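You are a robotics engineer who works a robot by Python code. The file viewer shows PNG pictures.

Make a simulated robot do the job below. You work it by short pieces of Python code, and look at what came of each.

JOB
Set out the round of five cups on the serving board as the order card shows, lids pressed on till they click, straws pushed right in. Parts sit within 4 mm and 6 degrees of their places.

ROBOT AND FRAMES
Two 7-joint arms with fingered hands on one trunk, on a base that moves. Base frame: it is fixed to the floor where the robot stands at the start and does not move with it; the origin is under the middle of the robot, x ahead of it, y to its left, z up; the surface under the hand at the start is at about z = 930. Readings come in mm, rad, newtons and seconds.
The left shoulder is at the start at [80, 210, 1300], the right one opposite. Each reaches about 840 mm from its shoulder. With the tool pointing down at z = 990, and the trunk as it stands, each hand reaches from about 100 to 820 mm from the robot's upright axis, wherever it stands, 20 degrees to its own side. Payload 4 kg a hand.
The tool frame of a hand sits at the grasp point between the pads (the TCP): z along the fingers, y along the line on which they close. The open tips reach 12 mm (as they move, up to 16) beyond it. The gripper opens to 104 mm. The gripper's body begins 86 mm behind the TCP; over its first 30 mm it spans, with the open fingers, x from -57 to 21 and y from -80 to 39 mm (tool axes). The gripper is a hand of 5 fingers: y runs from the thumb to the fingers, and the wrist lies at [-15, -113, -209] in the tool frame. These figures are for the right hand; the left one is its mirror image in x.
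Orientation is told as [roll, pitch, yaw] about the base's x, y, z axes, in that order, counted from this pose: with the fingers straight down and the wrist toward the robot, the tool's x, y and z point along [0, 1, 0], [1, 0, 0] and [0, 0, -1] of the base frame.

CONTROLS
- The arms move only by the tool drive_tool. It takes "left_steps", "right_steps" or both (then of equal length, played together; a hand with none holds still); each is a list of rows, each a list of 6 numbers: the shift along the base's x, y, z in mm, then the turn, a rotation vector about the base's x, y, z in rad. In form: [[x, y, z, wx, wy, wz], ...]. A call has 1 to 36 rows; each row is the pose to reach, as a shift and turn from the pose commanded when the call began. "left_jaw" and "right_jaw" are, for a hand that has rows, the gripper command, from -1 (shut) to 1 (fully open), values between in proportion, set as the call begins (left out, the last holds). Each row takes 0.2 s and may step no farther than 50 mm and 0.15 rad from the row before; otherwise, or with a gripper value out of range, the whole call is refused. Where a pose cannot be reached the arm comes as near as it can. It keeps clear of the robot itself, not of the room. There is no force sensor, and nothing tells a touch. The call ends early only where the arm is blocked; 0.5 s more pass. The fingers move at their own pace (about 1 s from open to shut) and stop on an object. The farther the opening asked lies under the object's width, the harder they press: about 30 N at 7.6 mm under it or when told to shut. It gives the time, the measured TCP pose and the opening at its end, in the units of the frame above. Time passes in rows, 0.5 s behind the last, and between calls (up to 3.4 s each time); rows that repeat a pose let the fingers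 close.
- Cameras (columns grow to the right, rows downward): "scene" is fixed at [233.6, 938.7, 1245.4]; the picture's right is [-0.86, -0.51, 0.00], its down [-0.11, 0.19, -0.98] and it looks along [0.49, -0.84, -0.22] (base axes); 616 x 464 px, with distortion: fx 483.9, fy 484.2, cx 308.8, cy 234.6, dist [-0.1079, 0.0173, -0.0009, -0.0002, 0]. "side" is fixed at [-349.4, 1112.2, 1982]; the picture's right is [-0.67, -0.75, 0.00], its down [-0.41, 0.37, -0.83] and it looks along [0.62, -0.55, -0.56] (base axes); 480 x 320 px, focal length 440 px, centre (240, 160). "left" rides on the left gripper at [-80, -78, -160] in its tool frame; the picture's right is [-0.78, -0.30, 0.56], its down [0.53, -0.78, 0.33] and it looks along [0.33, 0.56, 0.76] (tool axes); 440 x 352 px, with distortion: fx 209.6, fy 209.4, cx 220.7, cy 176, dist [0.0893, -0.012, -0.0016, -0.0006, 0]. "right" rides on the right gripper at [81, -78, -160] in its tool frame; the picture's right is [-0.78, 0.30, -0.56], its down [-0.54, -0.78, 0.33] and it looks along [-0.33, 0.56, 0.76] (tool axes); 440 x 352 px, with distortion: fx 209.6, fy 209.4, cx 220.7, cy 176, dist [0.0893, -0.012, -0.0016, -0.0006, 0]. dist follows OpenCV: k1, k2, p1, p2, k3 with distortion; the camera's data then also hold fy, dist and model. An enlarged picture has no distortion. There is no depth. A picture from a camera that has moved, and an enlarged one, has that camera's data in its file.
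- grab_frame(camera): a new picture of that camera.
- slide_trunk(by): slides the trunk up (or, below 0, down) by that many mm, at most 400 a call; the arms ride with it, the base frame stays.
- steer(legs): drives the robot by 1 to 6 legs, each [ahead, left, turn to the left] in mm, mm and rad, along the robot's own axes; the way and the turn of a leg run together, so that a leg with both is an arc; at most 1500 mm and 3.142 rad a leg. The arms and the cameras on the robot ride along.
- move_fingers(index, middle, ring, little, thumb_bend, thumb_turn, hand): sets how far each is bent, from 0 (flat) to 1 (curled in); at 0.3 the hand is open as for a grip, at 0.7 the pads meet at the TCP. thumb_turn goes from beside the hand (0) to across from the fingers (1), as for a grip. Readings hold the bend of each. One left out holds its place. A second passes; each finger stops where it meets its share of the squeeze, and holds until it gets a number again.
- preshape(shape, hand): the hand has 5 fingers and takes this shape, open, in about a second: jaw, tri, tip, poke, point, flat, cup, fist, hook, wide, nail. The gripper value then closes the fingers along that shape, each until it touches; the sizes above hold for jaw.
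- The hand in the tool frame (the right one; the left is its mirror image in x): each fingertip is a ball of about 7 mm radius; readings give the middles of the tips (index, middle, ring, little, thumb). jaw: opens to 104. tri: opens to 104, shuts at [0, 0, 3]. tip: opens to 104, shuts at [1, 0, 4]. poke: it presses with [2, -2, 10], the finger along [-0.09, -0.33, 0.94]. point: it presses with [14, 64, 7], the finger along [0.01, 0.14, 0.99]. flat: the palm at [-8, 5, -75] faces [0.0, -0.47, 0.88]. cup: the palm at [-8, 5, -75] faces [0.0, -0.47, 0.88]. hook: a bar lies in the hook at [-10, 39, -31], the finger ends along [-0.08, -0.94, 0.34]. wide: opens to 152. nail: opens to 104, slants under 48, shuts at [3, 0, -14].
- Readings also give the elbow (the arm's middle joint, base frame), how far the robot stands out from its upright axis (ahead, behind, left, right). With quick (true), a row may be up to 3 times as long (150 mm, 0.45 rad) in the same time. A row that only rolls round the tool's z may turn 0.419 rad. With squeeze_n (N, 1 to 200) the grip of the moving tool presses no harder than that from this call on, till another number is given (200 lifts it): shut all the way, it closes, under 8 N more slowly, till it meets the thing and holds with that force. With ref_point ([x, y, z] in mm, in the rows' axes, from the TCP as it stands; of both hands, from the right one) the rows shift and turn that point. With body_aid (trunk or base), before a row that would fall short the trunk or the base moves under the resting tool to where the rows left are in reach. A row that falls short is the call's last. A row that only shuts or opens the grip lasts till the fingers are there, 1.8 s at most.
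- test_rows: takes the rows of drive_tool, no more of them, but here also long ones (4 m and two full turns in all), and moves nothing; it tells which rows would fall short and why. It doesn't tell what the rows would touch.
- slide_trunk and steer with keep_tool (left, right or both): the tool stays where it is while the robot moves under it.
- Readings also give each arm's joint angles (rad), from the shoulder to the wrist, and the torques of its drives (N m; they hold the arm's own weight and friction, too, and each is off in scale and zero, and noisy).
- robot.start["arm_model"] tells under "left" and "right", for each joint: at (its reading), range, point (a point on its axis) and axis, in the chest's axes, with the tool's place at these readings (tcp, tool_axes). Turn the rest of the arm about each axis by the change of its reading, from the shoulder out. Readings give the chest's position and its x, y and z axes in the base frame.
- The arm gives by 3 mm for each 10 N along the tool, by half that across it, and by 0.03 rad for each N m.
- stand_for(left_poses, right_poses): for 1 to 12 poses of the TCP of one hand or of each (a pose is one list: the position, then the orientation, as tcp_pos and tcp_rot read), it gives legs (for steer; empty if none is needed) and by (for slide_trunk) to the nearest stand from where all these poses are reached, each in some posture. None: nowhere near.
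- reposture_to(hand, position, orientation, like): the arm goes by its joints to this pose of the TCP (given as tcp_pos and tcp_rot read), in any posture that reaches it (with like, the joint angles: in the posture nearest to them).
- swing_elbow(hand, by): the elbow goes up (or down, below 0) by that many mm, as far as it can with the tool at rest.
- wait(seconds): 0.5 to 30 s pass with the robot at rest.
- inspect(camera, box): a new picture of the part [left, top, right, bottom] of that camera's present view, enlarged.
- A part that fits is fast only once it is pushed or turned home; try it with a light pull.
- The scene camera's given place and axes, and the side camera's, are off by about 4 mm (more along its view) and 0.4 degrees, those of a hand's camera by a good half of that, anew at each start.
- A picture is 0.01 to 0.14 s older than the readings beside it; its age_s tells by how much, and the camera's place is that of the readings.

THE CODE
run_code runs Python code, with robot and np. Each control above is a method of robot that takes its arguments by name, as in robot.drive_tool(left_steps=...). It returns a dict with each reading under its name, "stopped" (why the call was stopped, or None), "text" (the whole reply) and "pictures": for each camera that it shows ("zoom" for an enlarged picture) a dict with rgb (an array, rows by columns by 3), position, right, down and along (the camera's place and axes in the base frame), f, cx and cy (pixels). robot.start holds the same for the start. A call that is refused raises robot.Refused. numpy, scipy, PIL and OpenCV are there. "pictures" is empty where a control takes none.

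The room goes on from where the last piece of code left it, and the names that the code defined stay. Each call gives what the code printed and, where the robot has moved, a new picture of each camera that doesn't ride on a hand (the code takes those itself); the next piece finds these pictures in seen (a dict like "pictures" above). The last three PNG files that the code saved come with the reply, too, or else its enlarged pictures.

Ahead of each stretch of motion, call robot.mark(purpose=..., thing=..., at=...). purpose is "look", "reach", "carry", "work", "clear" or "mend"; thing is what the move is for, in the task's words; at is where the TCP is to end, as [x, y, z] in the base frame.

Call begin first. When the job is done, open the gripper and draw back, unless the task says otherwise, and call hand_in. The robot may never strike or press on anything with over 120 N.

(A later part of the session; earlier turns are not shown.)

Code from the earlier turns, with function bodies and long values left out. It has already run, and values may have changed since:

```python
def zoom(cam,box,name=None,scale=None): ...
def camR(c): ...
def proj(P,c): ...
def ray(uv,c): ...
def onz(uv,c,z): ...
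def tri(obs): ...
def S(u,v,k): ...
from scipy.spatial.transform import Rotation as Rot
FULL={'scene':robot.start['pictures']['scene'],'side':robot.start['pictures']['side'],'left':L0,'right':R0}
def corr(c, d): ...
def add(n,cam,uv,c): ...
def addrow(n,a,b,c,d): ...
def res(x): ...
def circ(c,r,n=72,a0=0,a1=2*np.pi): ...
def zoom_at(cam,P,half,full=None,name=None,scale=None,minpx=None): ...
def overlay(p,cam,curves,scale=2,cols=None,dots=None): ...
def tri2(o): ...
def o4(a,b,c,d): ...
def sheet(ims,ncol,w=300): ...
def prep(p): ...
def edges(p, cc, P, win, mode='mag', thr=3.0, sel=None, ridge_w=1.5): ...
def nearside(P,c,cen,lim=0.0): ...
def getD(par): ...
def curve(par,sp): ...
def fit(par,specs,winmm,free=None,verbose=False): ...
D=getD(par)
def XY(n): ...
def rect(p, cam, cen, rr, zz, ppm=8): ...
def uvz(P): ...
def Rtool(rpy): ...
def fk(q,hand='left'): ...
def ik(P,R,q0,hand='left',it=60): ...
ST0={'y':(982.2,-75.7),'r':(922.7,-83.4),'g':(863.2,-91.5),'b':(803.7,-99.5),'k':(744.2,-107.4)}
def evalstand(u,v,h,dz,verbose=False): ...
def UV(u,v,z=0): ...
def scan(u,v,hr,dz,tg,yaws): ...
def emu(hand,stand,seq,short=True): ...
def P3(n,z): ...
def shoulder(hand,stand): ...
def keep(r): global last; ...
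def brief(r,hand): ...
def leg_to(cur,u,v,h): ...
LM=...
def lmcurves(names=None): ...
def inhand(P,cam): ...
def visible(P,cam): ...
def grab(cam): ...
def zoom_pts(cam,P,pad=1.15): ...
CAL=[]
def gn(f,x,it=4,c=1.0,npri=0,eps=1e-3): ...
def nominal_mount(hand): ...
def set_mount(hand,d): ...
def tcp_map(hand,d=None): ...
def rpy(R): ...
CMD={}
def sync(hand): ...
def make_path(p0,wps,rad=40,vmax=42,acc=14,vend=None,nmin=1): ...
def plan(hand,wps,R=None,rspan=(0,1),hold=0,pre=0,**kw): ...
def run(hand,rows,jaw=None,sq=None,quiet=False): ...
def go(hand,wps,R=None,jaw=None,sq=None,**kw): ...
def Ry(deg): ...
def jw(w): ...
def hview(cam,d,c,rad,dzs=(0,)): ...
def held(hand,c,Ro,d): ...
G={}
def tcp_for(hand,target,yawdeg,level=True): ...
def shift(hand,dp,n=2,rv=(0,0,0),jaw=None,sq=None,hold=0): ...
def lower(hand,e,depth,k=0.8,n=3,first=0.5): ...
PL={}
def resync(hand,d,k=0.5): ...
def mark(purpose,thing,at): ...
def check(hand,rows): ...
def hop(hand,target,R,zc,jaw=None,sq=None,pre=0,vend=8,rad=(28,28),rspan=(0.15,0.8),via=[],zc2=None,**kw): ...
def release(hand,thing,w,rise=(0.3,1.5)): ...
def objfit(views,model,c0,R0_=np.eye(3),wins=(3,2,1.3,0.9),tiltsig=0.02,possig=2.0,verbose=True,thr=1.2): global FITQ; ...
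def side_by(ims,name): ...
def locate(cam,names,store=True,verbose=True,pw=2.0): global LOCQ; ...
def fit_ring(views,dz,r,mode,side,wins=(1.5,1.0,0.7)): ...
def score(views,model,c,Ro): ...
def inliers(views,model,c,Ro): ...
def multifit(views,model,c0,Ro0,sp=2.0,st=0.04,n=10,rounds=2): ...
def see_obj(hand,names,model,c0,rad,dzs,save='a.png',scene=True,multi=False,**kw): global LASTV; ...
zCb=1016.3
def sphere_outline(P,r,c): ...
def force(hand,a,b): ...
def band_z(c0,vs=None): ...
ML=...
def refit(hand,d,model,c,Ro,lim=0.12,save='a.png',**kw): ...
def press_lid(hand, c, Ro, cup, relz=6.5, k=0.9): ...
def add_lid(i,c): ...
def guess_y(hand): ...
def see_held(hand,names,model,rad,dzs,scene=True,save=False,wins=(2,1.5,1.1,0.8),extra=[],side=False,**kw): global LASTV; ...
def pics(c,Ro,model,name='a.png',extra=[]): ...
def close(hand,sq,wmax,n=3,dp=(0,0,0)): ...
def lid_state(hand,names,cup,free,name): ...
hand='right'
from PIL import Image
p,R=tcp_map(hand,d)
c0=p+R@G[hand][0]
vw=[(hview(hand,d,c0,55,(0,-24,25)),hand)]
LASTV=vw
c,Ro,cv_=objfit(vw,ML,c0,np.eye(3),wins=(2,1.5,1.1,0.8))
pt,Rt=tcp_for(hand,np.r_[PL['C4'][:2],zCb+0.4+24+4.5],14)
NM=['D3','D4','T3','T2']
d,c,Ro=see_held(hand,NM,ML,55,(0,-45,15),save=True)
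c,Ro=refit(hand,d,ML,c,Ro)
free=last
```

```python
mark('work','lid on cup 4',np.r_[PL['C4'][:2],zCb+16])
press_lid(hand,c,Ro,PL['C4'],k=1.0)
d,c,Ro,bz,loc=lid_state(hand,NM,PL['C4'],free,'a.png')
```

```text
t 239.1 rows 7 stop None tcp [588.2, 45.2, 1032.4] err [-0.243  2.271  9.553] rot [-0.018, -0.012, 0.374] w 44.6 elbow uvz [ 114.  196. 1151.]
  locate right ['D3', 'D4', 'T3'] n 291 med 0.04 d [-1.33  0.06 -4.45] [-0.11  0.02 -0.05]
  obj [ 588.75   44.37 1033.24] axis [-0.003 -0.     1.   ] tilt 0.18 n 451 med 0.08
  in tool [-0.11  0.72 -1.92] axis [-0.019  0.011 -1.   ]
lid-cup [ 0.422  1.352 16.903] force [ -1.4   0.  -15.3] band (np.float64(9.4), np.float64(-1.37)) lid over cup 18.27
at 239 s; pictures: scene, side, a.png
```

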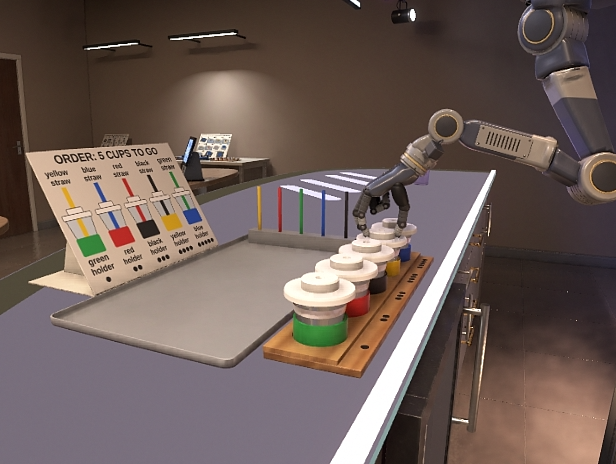

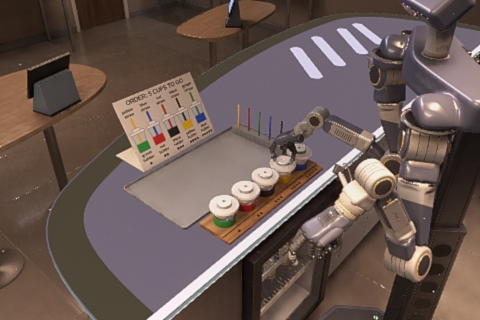

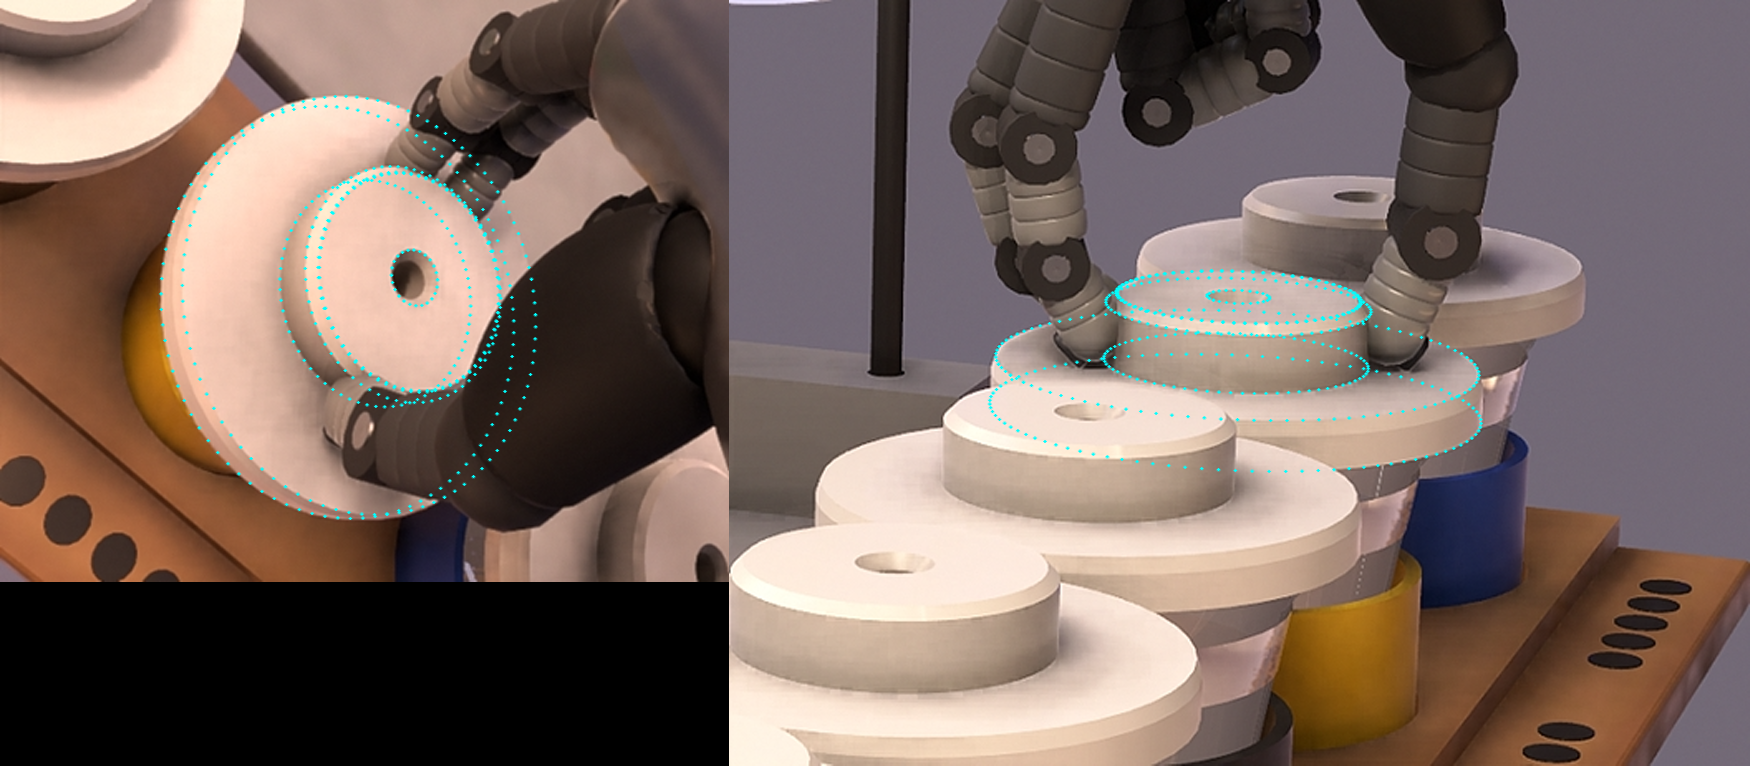

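```python
Pz=P3('R4',985)+np.array([-25,0,0]); zb=zoom_at('scene',Pz,40) if False else None
before=LASTV[1][0]
grab('side'); before_s=hview('side',D['side'],P3('R4',1000),60,(-50,35))
shift(hand,[0,0,14.5],4)
d,c,Ro,bz,loc=lid_state(hand,NM,PL['C4'],free,'a.png')
grab('side'); after_s=hview('side',D['side'],P3('R4',1000),60,(-50,35))
side_by([overlay(before_s,None,[],1.3),overlay(after_s,None,[],1.3)],'b.png')
```

```text
t 240.2 rows 4 stop None tcp [588.6, 43.6, 1039.2] err [0.157 0.671 1.853] rot [-0.02, -0.001, 0.373] w 44.8 elbow uvz [ 116.  201. 1148.]
  locate right ['D3', 'D4', 'T3'] n 291 med 0.04 d [-0.93 -0.57 -5.24] [-0.02  0.11 -0.06]
  obj [ 587.89   43.99 1038.95] axis [ 0.006 -0.001  1.   ] tilt 0.36 n 460 med 0.07
  in tool [-0.13  0.74 -1.21] axis [-0.023  0.009 -1.   ]
lid-cup [-0.443  0.975 22.609] force [-1.3  0.2  1. ] band (np.float64(8.7), np.float64(-0.51)) lid over cup 23.12
at 240 s; pictures: scene, side, a.png, b.png
```

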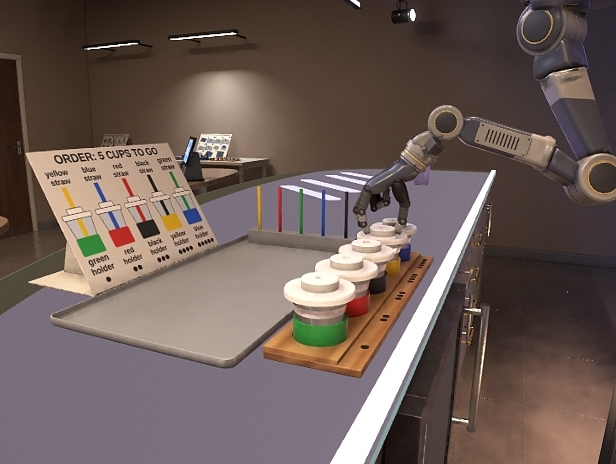

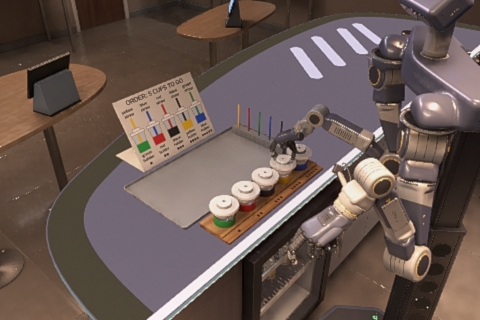

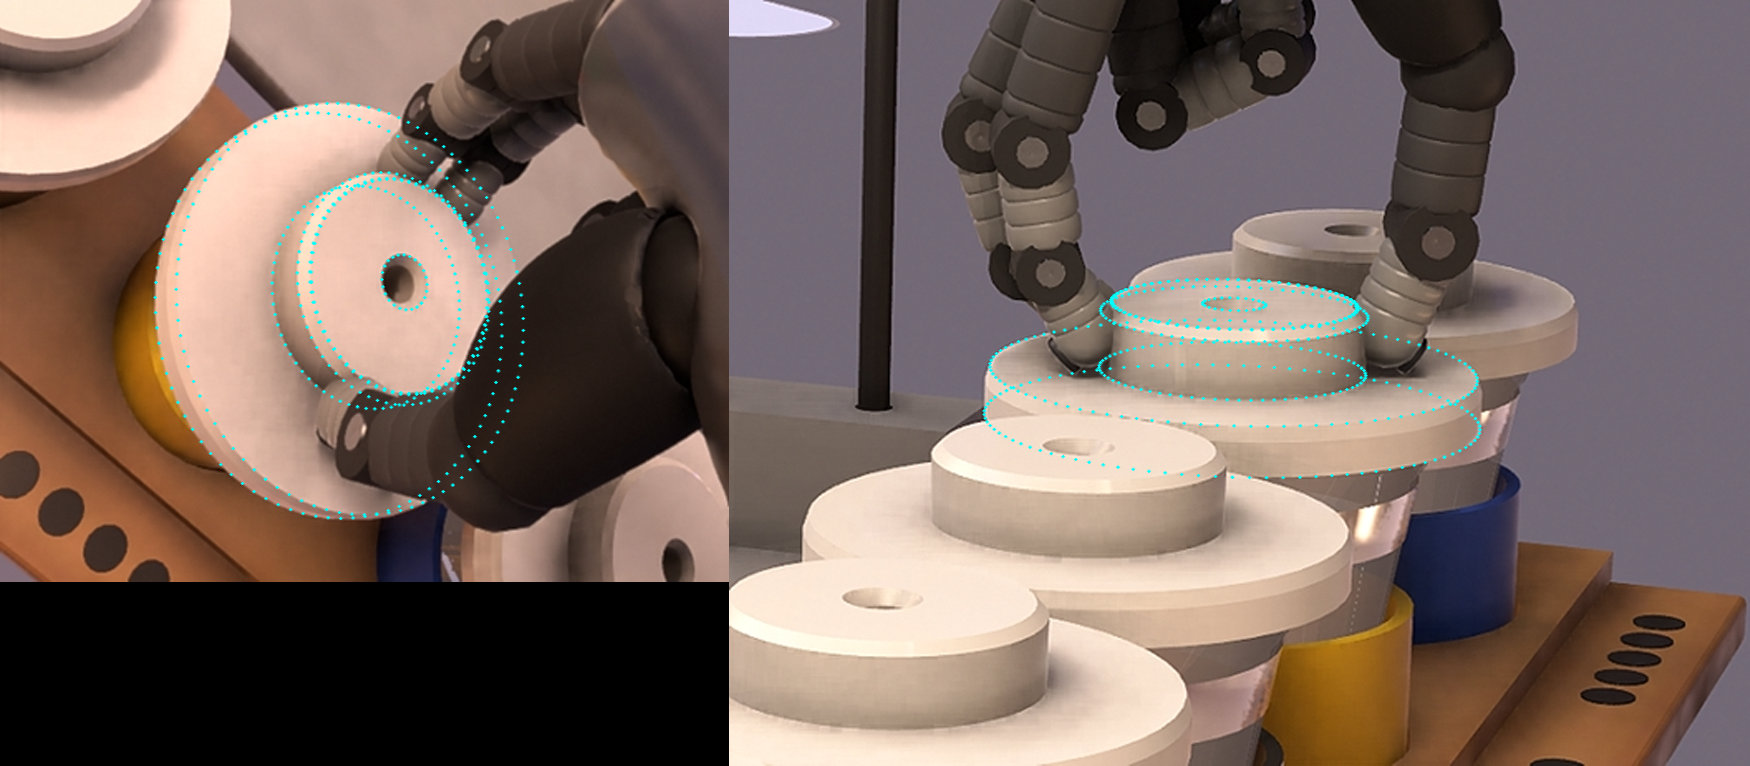

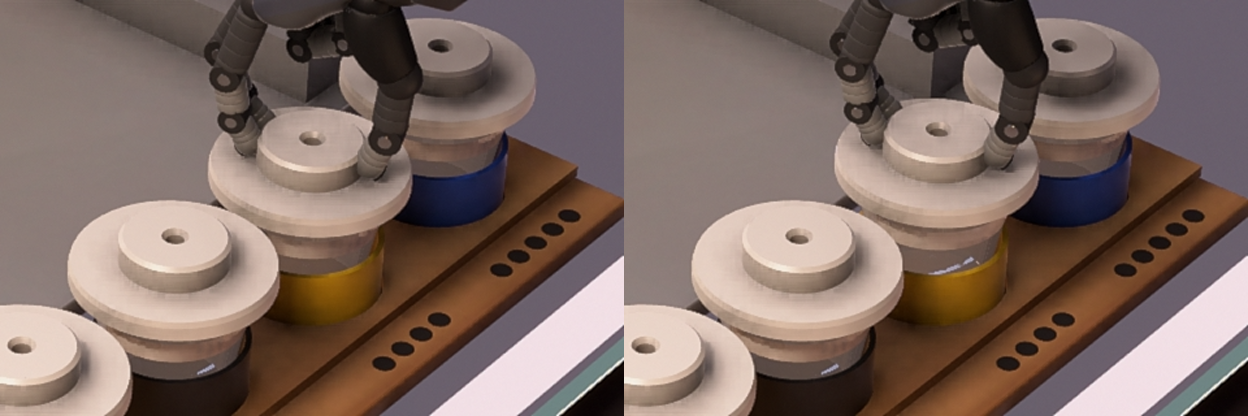

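```python
after=LASTV[1][0]
def crop(p,P,h=22,s=5):
    uv=proj(P,p)[0]; ppm=p['f']/((P-p['position'])@camR(p)[2]); r=h*ppm
    im=Image.fromarray(p['rgb']).transform((700,700),Image.EXTENT,(uv[0]-r,uv[1]-r,uv[0]+r,uv[1]+r),Image.BICUBIC); return im
Pz=P3('R4',998)+np.array([-33,0,0])
side_by([crop(before,Pz,32),crop(after,Pz,32)],'a.png')
```

```text
Traceback (most recent call last):
  File "code88", line 6, in <module>
    side_by([crop(before,Pz,32),crop(after,Pz,32)],'a.png')
    ~~~~~~~^^^^^^^^^^^^^^^^^^^^^^^^^^^^^^^^^^^^^^^^^^^^^^^^
  File "code30", line 22, in side_by
    h=max(i.shape[0] for i in ims); Image.fromarray(np.hstack([np.pad(i,((0,h-i.shape[0]),(0,0),(0,0))) for i in ims])).save(name)
  File "code30", line 22, in <genexpr>
    h=max(i.shape[0] for i in ims); Image.fromarray(np.hstack([np.pad(i,((0,h-i.shape[0]),(0,0),(0,0))) for i in ims])).save(name)
          ^^^^^^^
AttributeError: 'Image' object has no attribute 'shape'. Did you mean: 'save'?
at 240 s; pictures: none, as the robot has not moved
```

```python
def crop(p,P,h=22,n=700):
    uv=proj(P,p)[0]; ppm=p['f']/((P-p['position'])@camR(p)[2]); r=h*ppm
    return np.array(Image.fromarray(p['rgb']).transform((n,n),Image.EXTENT,(uv[0]-r,uv[1]-r,uv[0]+r,uv[1]+r),Image.BICUBIC))
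side_by([crop(before,Pz,32),crop(after,Pz,32)],'a.png')
```

```text
at 240 s; pictures: a.png
```

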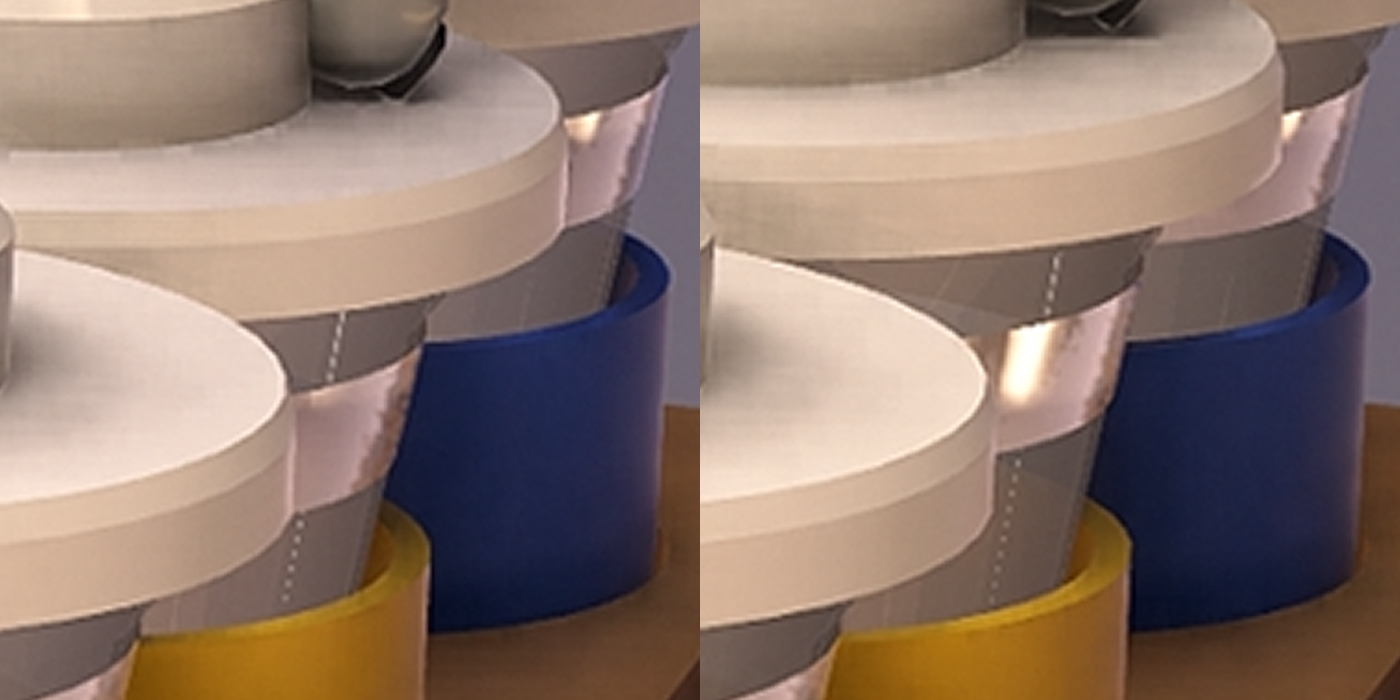

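```python
e=c-P3('R4',zCb+17.5); print(e)
shift(hand,[-0.4*e[0],-0.4*e[1],-e[2]-0.4],1)
d,c,Ro=see_held(hand,NM,ML,55,(0,-45,15)); c,Ro=refit(hand,d,ML,c,Ro,0.12,False); print(c-P3('R4',zCb), force(hand,free,last))
```

```text
[-0.345  0.214  5.147]
t 240.8 rows 1 stop None tcp [588.5, 45.2, 1033.2] err [-0.081  2.356  1.4  ] rot [-0.019, -0.005, 0.374] w 44.8 elbow uvz [ 114.  197. 1152.]
  locate right ['D3', 'D4', 'T3'] n 291 med 0.04 d [-1.39 -0.87 -5.3 ] [-0.11  0.02 -0.05]
  obj [ 588.36   44.32 1033.81] axis [ 0.004 -0.002  1.   ] tilt 0.22 n 453 med 0.07
  in tool [-0.03  0.79 -1.41] axis [-0.022  0.007 -1.   ]
[ 0.13   0.543 17.514] [-3.9  0.6 -0.2]
at 241 s; pictures: scene, side, 1024_zoom.png, 1025_zoom.png, 1027_zoom.png
```

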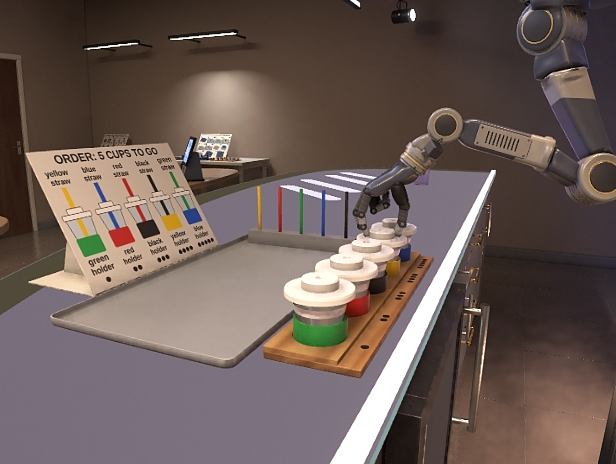

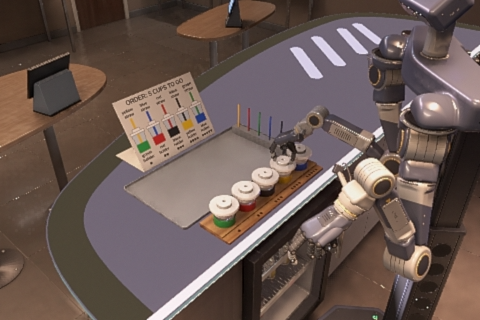

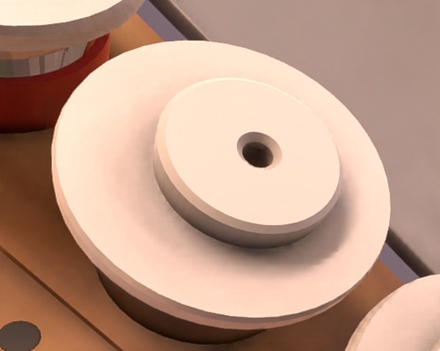

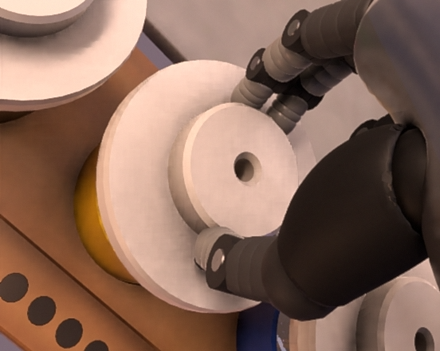

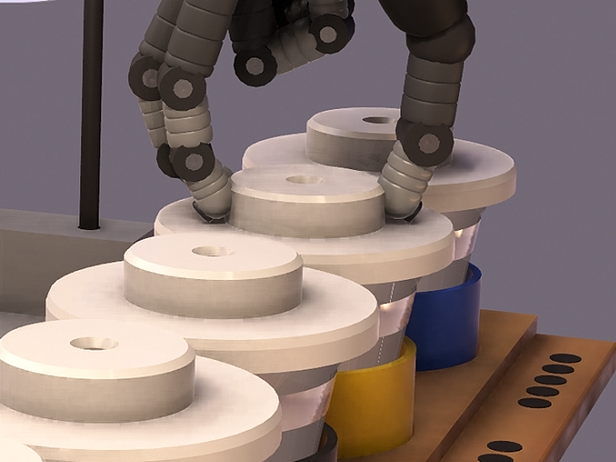

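```python
PL['L4']=c.copy(); add_lid(4,c)
RS=4.0
def soutline(B,a,L,C,n=26,r=None):
    # closed outline of a cylinder (bottom B, axis a, length L) seen from C; returns pts, s along, kind (0 side,1 bottom,2 top)
    r=RS if r is None else r
    w=C-(B+a*L/2); e2=w-a*(w@a); dist=np.linalg.norm(e2); e2/=dist; e1=np.cross(a,e2)
    k=r/dist; sL=r*(e1*np.sqrt(1-k*k)+e2*k); sR=r*(-e1*np.sqrt(1-k*k)+e2*k)
    s=np.linspace(1.5,L-1.5,n); th=np.linspace(0.25,np.pi-0.25,9)
    sb=1 if (C-B)@a>0 else -1; st=-1 if (C-B)@a>L else 1
    P=np.vstack([B+np.outer(s,a)+sL, B+a*L+r*(np.outer(np.cos(th),e1)+st*np.outer(np.sin(th),e2)), B+np.outer(s[::-1],a)+sR, B+r*(-np.outer(np.cos(th),e1)+sb*np.outer(np.sin(th),e2))])
    S=np.r_[s,[L]*9,s[::-1],[0]*9]; K=np.r_[[0]*n,[2]*9,[0]*n,[1]*9]
    ok=np.ones(len(P),bool); ok[[0,n-1,n,n+8,n+9,2*n+8,2*n+9,2*n+17]]=False
    return P,S,K,ok
def sfit(views,B0,a0,L0,wins=(2.5,1.8,1.2,0.8),possig=3,tiltsig=0.03,Lsig=0.01,verbose=True,thr=1.5,pivot=0.5,n=40):
    # views: (picture, selector(P,S,K)); unknowns: point on axis, tilt, length
    global FITQ,SDOT
    x=np.zeros(6); B0=np.array(B0,float); a0=np.array(a0,float)
    def pose(x):
        a=Rot.from_rotvec([x[3]*.01,x[4]*.01,0]).apply(a0); return B0+a0*L0*pivot+x[:3]-a*L0*pivot,a,L0+x[5]
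    for w in wins:
        ms=[]; SDOT=[]
        for p,selF in views:
            P,S,K,ok=soutline(*pose(x),p['position'],n); ppm=p['f']/((P.mean(0)-p['position'])@camR(p)[2])
            i,M,N=edges(p,p,P,max(w*ppm,1.5),'mag',thr,ok&selF(P,S,K)); SDOT.append(M)
            if len(i): ms.append((p,i,M,N,ppm))
        s=max(1,w)**2
        f=lambda x: np.concatenate([s*x[:3]/possig,s*x[3:5]*.01/tiltsig,[x[5]/Lsig]]+[np.sum((proj(soutline(*pose(x),p['position'],n)[0][i],p)-M)*N,1)/ppm/0.3 for p,i,M,N,ppm in ms])
        x,res_=gn(f,x,3,max(1,w),6)
    B,a,L=pose(x); FITQ=np.median(np.abs(res_[6:]))*0.3
    if verbose: print('  straw bottom',B.round(2),'top',(B+a*L).round(2),'axis',a.round(4),'tilt %.2f'%np.degrees(np.arccos(a[2])),'L %.1f'%L,'n',[len(m) for m in SDOT],'med %.2f'%FITQ)
    return B,a,L
def sview(cam,d,B,a,s0,s1,rad=12):
    return corr(zoom_pts(cam,np.vstack([circ(B+a*s,rad,12) for s in (s0,s1)]),1.1),d)
def sdraw(views,B,a,L,name,sc=1.3):
    side_by([overlay(p,None,[soutline(B,a,L,p['position'])[0]],sc if p['rgb'].shape[1]<600 else sc*0.8) for (p,_) in views],name)
grab('scene'); grab('side'); ez=np.array([0,0,1.]); ST={}
for k in 'yrgbk':
    B0=np.r_[ST0[k][:2],970.]; vw=[(sview(cam,D[cam],B0,ez,0,115),lambda P,S,K:(K!=1)&(S>3)) for cam in ('scene','side')]
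    print(k,ST0[k]); ST[k]=sfit(vw,B0,ez,112.5,Lsig=0.01,pivot=0.9)
    if k in 'yb': sdraw(vw,*ST[k],'a.png' if k=='y' else 'b.png',1.6)
```

```text
y (982.2, -75.7)
  straw bottom [980.18 -74.56 969.79] top [ 979.9   -73.97 1082.28] axis [-0.002  0.005  1.   ] tilt 0.33 L 112.5 n [83, 83] med 0.06
r (922.7, -83.4)
  straw bottom [921.02 -82.82 970.19] top [ 920.38  -81.95 1082.69] axis [-0.006  0.008  1.   ] tilt 0.55 L 112.5 n [83, 83] med 0.10
g (863.2, -91.5)
  straw bottom [861.76 -91.02 970.06] top [ 861.05  -90.03 1082.55] axis [-0.006  0.009  1.   ] tilt 0.62 L 112.5 n [83, 83] med 0.08
b (803.7, -99.5)
  straw bottom [801.86 -98.47 970.15] top [ 801.38  -97.71 1082.65] axis [-0.004  0.007  1.   ] tilt 0.46 L 112.5 n [83, 83] med 0.08
k (744.2, -107.4)
  straw bottom [ 742.73 -107.17  970.16] top [ 741.82 -105.32 1082.64] axis [-0.008  0.016  1.   ] tilt 1.05 L 112.5 n [83, 50] med 0.08
at 241 s; pictures: a.png, b.png
```

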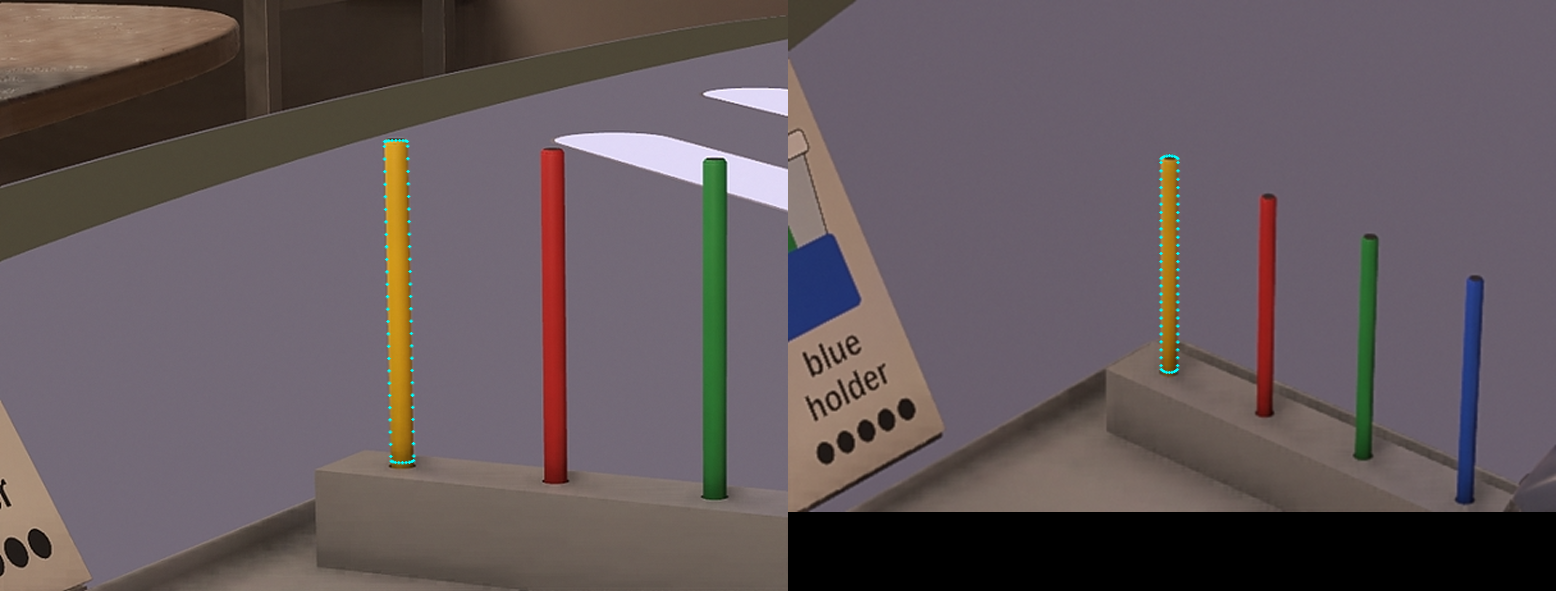

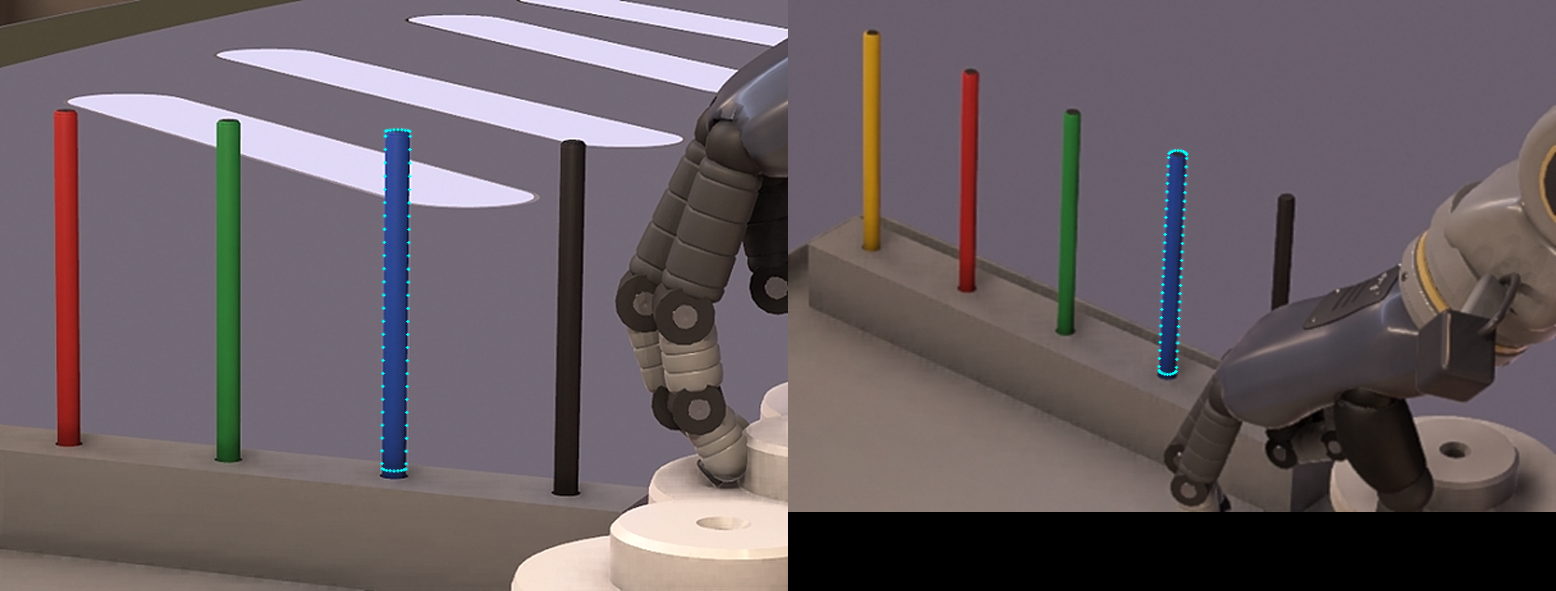

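```python
dirS=np.array([0.991,0.134,0]); dirS/=np.linalg.norm(dirS)
SP={k:np.array([861.5,-90.7,0])+dirS*60*(2-i) for i,k in enumerate('yrgbk')}; zS=1082.6; zRk=967.5
print({k:(v[:2]-ST[k][0][:2]).round(1) for k,v in SP.items()})
GS=np.array([0,1.5,0.])   # where the straw axis should pass in the tool frame
def spick(k,yaw,depth=16):
    R=Ry(yaw); return np.r_[SP[k][:2],zS-depth]-R@GS,R
release(hand,'lid on cup 4',64,rise=(0.1,0.5,4,14,28))
pt,Rt=spick('y',-4); print(pt)
mark('reach','yellow straw',pt)
hop(hand,pt,Rt,1122,jaw=jw(30),vend=6,rad=(40,22),rspan=(0.1,0.75))
print(last['right_fingertips']); grab('right'); Image.fromarray(FULL['right']['rgb']).resize((880,704)).save('a.png')
grab('scene'); zoom_at('scene',np.r_[SP['y'][:2],1090],70,name='b.png',scale=1.5)
```

```text
{'y': array([ 0.2, -0.1]), 'r': array([-0.1,  0.2]), 'g': array([-0.3,  0.3]), 'b': array([ 0.2, -0.3]), 'k': array([-0.1,  0.4])}
[ 978.92  -74.71 1066.6 ]
t 247.7 rows 17 stop None tcp [978.5, -73.7, 1068.1] err [-0.42  1.01  1.5 ] rot [-0.003, 0.001, 0.057] w 28.1 elbow uvz [ 231.  545. 1277.]
[[9.3, 22.7, 4.4], [-8.3, 22.2, 3.3], [-24.9, -7.2, -55.3], [-35.3, -8.0, -62.4], [-0.2, -22.1, 3.0]]
at 248 s; pictures: scene, side, a.png, b.png
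```

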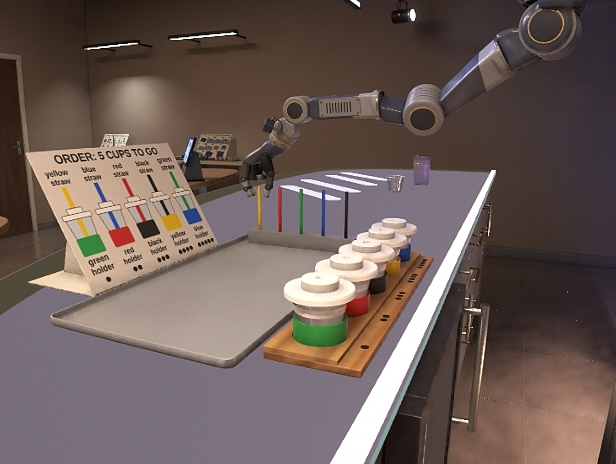

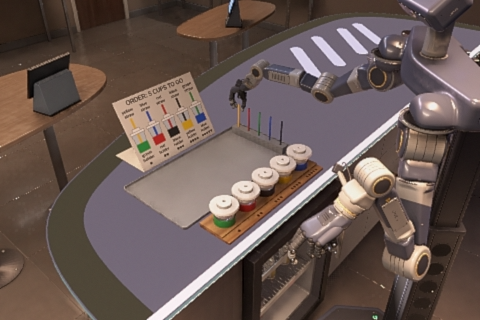

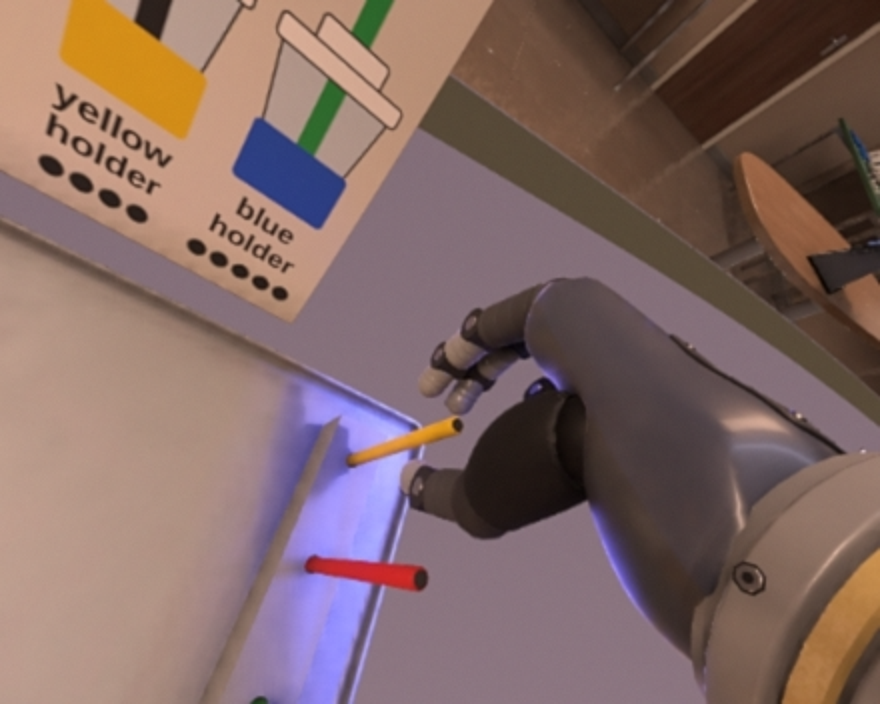

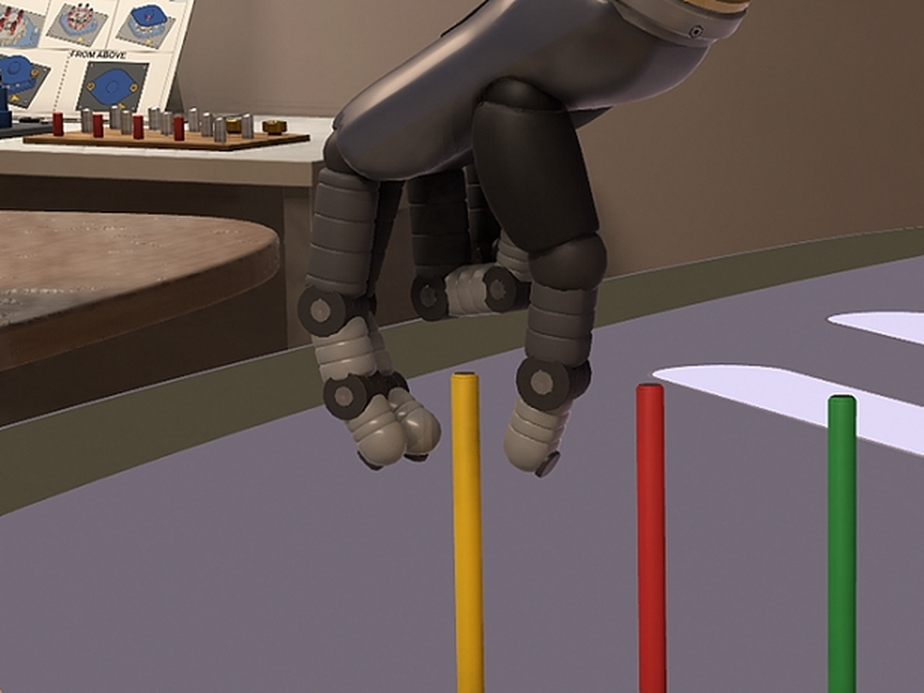

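```python
def soutline(B,a,L,C,n=26,r=None,ch=1.0):
    r=RS if r is None else r
    w=C-(B+a*L/2); e2=w-a*(w@a); dist=np.linalg.norm(e2); e2/=dist; e1=np.cross(a,e2)
    k=r/dist; sL=r*(e1*np.sqrt(1-k*k)+e2*k); sR=r*(-e1*np.sqrt(1-k*k)+e2*k)
    s=np.linspace(2,L-2,n); th=np.linspace(0.25,np.pi-0.25,9)
    hb,ht=(C-B)@a,(C-B)@a-L; sb=1 if hb>0 else -1; st=-1 if ht>0 else 1
    rt,dt=(r,ch) if abs(ht)>dist else (r-ch,0); rb,db=(r,ch) if abs(hb)>dist else (r-ch,0)
    P=np.vstack([B+np.outer(s,a)+sL, B+a*(L-dt)+rt*(np.outer(np.cos(th),e1)+st*np.outer(np.sin(th),e2)), B+np.outer(s[::-1],a)+sR, B+a*db+rb*(-np.outer(np.cos(th),e1)+sb*np.outer(np.sin(th),e2))])
    S=np.r_[s,[L]*9,s[::-1],[0]*9]; K=np.r_[[0]*n,[2]*9,[0]*n,[1]*9]
    ok=np.ones(len(P),bool); ok[[0,n-1,n,n+8,n+9,2*n+8,2*n+9,2*n+17]]=False
    return P,S,K,ok
def slocate(cam,keys,d0=None,name='a.png',wins=(4,3,2,1.3,0.9)):
    grab(cam); items=[]; d0=np.array(D[cam] if d0 is None else d0)
    for k in keys:
        B=np.r_[SP[k][:2],zRk]; P,S,K,ok=soutline(B,ez,zS-zRk,FULL[cam]['position'],30,ch=0)
        P,S,K,ok=soutline(B-ez,ez,zS-zRk+1,FULL[cam]['position'],30); vis=visible(P,cam)
        if vis.mean()<0.3: continue
        p=zoom_pts(cam,P[vis],1.35); items.append((p,P,ok&vis&(K!=1),'mag',k))
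        T=circ(np.r_[SP[k][:2],zS],2.9,20); items.append((p,T,visible(T,cam)&(k!='k'),'+',k))
    sg=np.array([1.5,1.5,1.5,.0013,.0013,.0013]); x=np.zeros(6)
    for w in wins:
        ms=[]
        for p,C,sel,mode,n in items:
            if mode=='+' and w>1.5: continue
            cc=corr(p,d0+x*sg); ppm=p['f']/((C.mean(0)-cc['position'])@camR(cc)[2])
            i,M,N=edges(p,cc,C,max(min(w,3)*ppm,1.5),mode,2.0,sel)
            if len(i): ms.append((p,C[i],M,N,ppm,0.3))
        f=lambda x: np.concatenate([x*2]+[np.sum((proj(C,corr(p,d0+x*sg))-M)*N,1)/ppm/sd for p,C,M,N,ppm,sd in ms])
        x,r=gn(f,x,3,max(1,w*1.5),6)
    d=d0+x*sg; print('  slocate n',len(r),'med %.2f'%(np.median(np.abs(r[6:]))*0.3),'d',d[:3].round(2),np.degrees(d[3:]).round(2))
    if name: side_by([overlay(corr(items[j][0],d),None,[items[j][1],items[j+1][1]],1.3) for j in range(0,min(len(items),6),2)],name)
    return d
d=slocate(hand,'yrg'); p,R=tcp_map(hand,d); print(p, 'straw top in tool',R.T@(np.r_[SP['y'][:2],zS]-p), D['right'])
vs=hview('scene',D['scene'],p,45,(30,-20)); tips=np.array(last['right_fingertips'])[[0,1,4]]
side_by([overlay(vs,None,[sphere_outline(p+R@t,7.5,vs) for t in tips]+[soutline(np.r_[SP['y'][:2],1000],ez,zS-1000,vs['position'])[0]],1.6)],'b.png')
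```

```text
slocate n 164 med 0.10 d [-2.29 -0.88 -4.59] [-0.06  0.01 -0.03]
[ 980.005  -73.614 1066.974] straw top in tool [ -1.044   0.34  -15.625] [-0.339 -0.34  -4.583 -0.002  0.001 -0.001]
at 248 s; pictures: a.png, b.png
```

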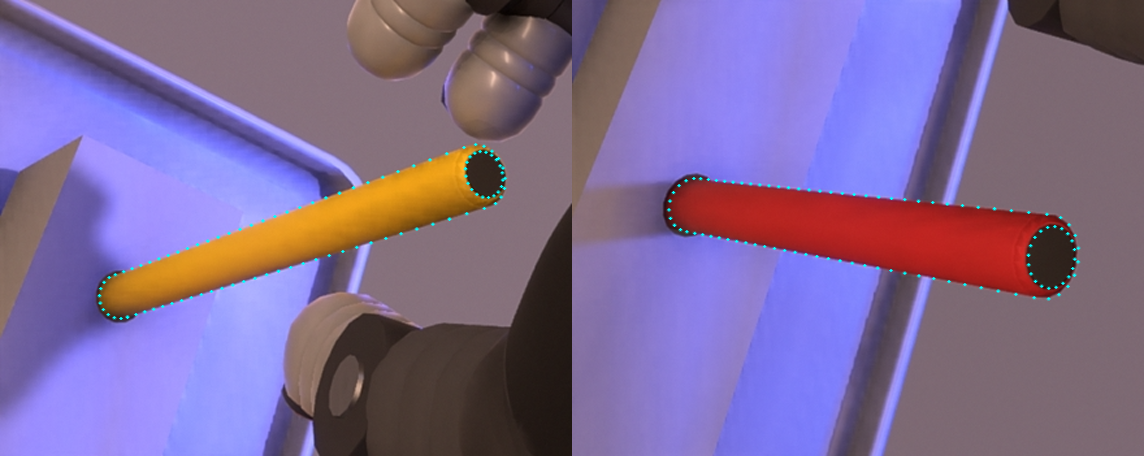

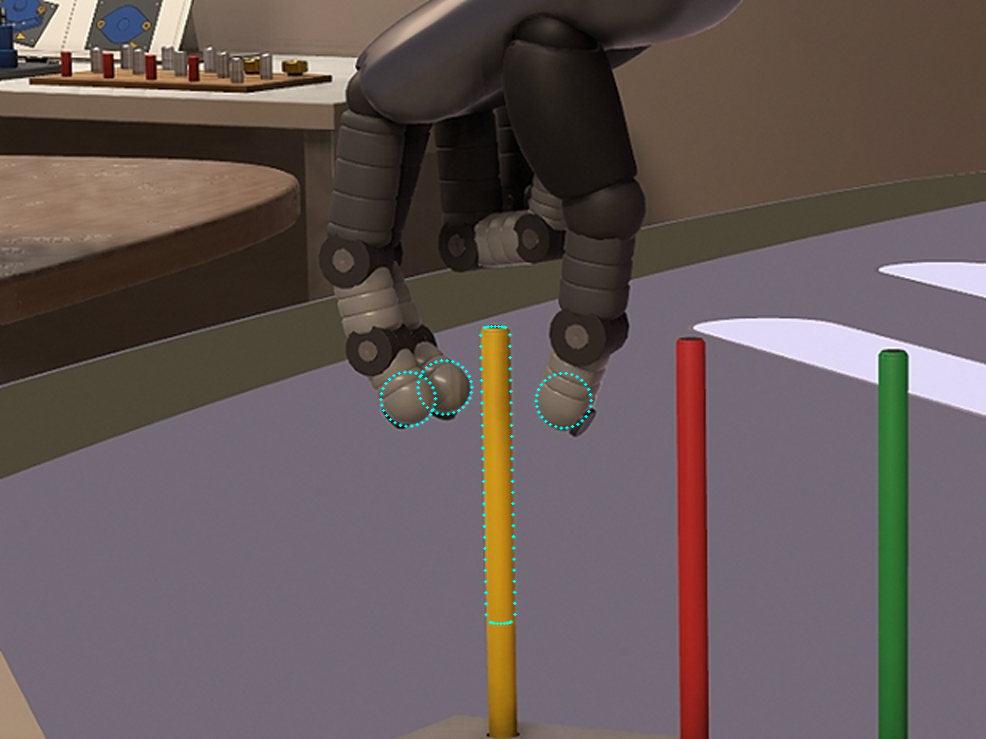

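```python
GS=np.array([0.3,1.3,0.])
e=R@((R.T@(np.r_[SP['y'][:2],zS]-p)-GS)*[1,1,0]); print(e)
r=close(hand,10,9,n=4,dp=(0.8*e[0],0.8*e[1],0))
d=slocate(hand,'rg',d,name=None); p,R=tcp_map(hand,d); print(p)
def hsel(cam): return lambda P,S,K: visible(P,cam)
B=np.r_[SP['y'][:2],zRk]; vh=corr(zoom_pts(hand,np.vstack([circ(B+ez*s,12,12) for s in (0,118)]),1.1),d); grab('scene'); vs=hview('scene',D['scene'],p,45,(30,-40))
side_by([overlay(vh,None,[],2),overlay(vs,None,[],1.5)],'a.png')
```

```text
[-0.881 -1.396  0.002]
t 249.0 rows 4 stop None tcp [978.5, -74.7, 1067.7] err [0.285 1.126 1.1  ] rot [-0.003, 0.001, 0.057] w 0.0 elbow uvz [ 233.  545. 1278.]
  tips [[9.0, 4.7, 5.0], [-8.5, 7.4, 5.4], [-24.9, -7.2, -55.3], [-35.3, -8.0, -62.4], [-0.3, -9.4, 4.2]]
  slocate n 69 med 0.08 d [-1.29 -2.38 -4.13] [-0.05  0.02 -0.03]
[ 979.296  -74.847 1067.764]
at 249 s; pictures: scene, side, a.png
```

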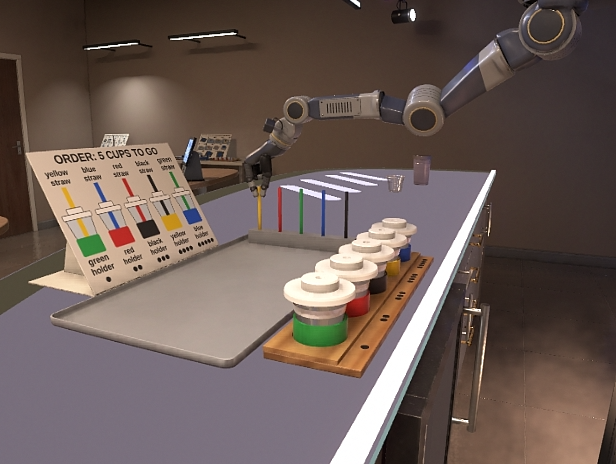

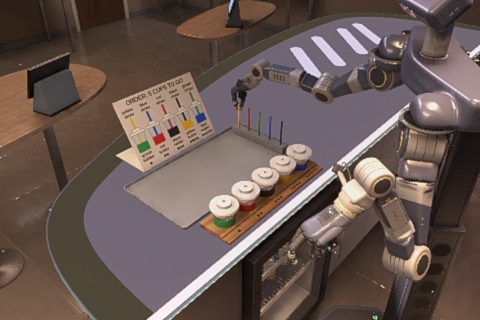

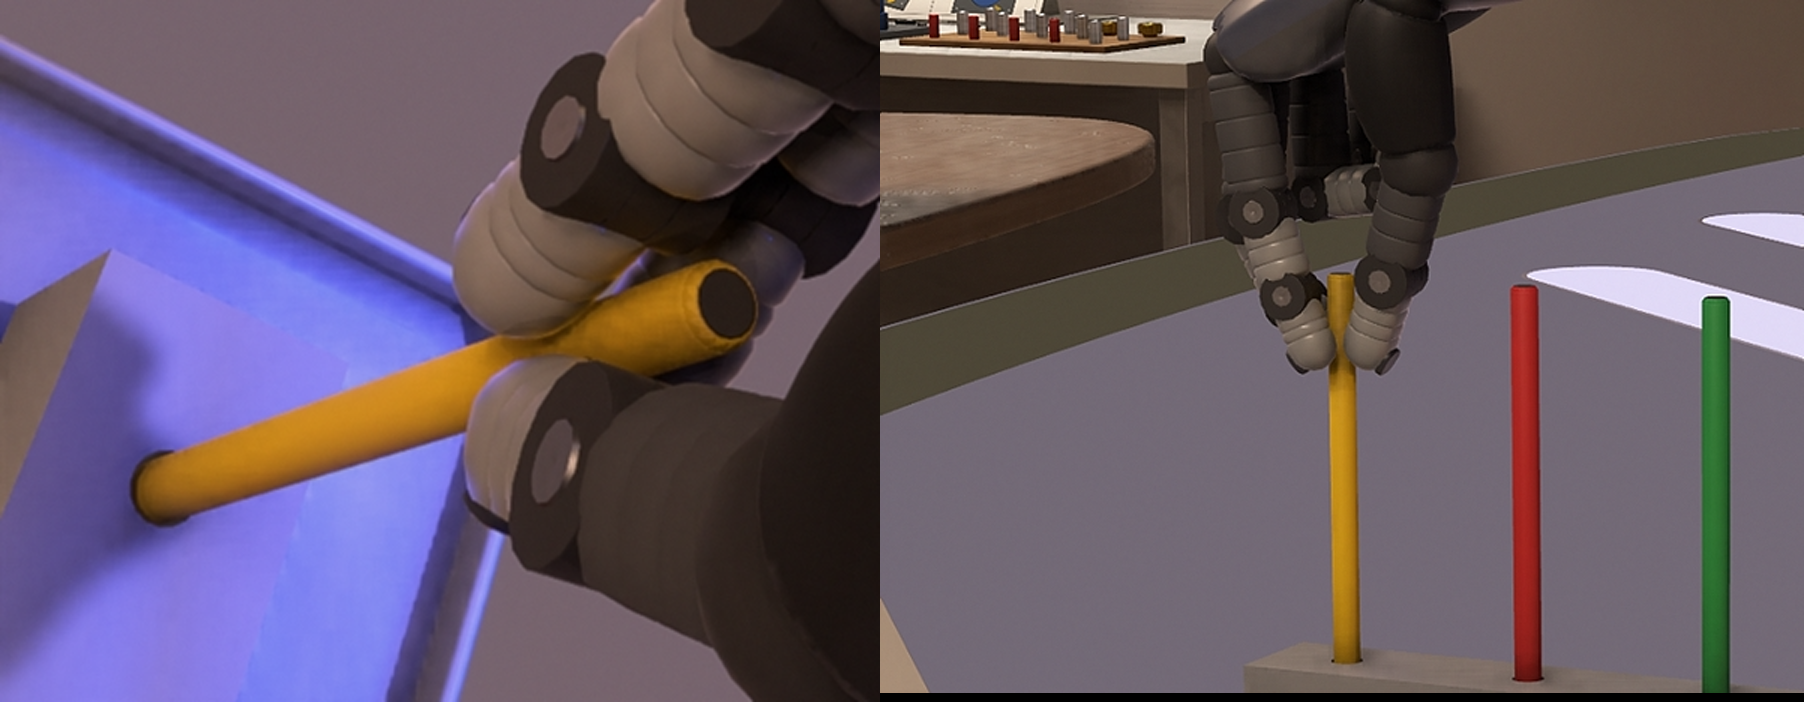

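```python
LS=150.
def sheld(hand,B,a,L,d):
    p,R=tcp_map(hand,d); G[hand]=(R.T@(B-p),R.T@a); print('  tip in tool',G[hand][0].round(2),'axis',G[hand][1].round(4),'top in tool',(R.T@(B+a*L-p)).round(2))
vw=[(vh,lambda P,S,K:(K!=1)&((S<80)|(S>108))),(vs,lambda P,S,K:(K!=1)&((S<82)|(S>110)))]
B,a,L=sfit(vw,np.r_[SP['y'][:2],zRk],ez,zS-zRk,pivot=0.8); sheld(hand,B+a*L-a*LS,a,LS,d); resync(hand,d)
def scarry(i,yaw,gap=8,zc=1188,level=True):
    tgt=np.r_[PL[f'L{i}'][:2],PL[f'L{i}'][2]+gap]; pt,Rt=tcp_for(hand,tgt,yaw,level); p0=CMD[hand][0]; u0,v0,_=uvz(p0); ut,vt,_=uvz(pt)
    wps=[p0+[0,0,75],UV(u0-70,v0-25,zc),np.r_[pt[:2],zc],pt]
    rows=plan(hand,wps,Rt,rspan=(0.17,0.85),rad=[26,50,14],vend=6,acc=9); return pt,Rt,rows
pt,Rt,rows=scarry(1,35); print(pt,len(rows)); print(np.array([uvz(CMD[hand][0]+r_[:3]) for r_ in rows]).round()); check(hand,rows)
```

```text
straw bottom [980.39 -74.63 968.02] top [ 981.55  -76.6  1083.1 ] axis [ 0.01  -0.017  1.   ] tilt 1.14 L 115.1 n [62, 65] med 0.07
  tip in tool [  0.81   0.84 134.63] axis [-0.018  0.009 -1.   ] top in tool [ -1.88   2.15 -15.34]
  map tcp [ 979.3   -74.85 1067.76] rpy deg [-0.01  0.02  3.19] off cmd [1.08 0.98 1.16] [-0.01  0.02 -0.23]
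[ 543.606  377.564 1176.557] 23
[[ 201.  961. 1073.]
 [ 201.  961. 1087.]
 [ 201.  961. 1111.]
 [ 195.  959. 1141.]
 [ 165.  948. 1165.]
 [ 131.  932. 1182.]
 [  98.  909. 1188.]
 [  65.  883. 1188.]
 [  33.  858. 1188.]
 [   1.  832. 1188.]
 [ -31.  806. 1188.]
 [ -64.  780. 1188.]
 [ -96.  754. 1188.]
 [-128.  729. 1188.]
 [-160.  703. 1188.]
 [-193.  677. 1188.]
 [-223.  653. 1188.]
 [-249.  632. 1188.]
 [-270.  615. 1188.]
 [-287.  602. 1188.]
 [-299.  592. 1187.]
 [-304.  588. 1181.]
 [-304.  588. 1177.]]
at 249 s; pictures: scene, side
```

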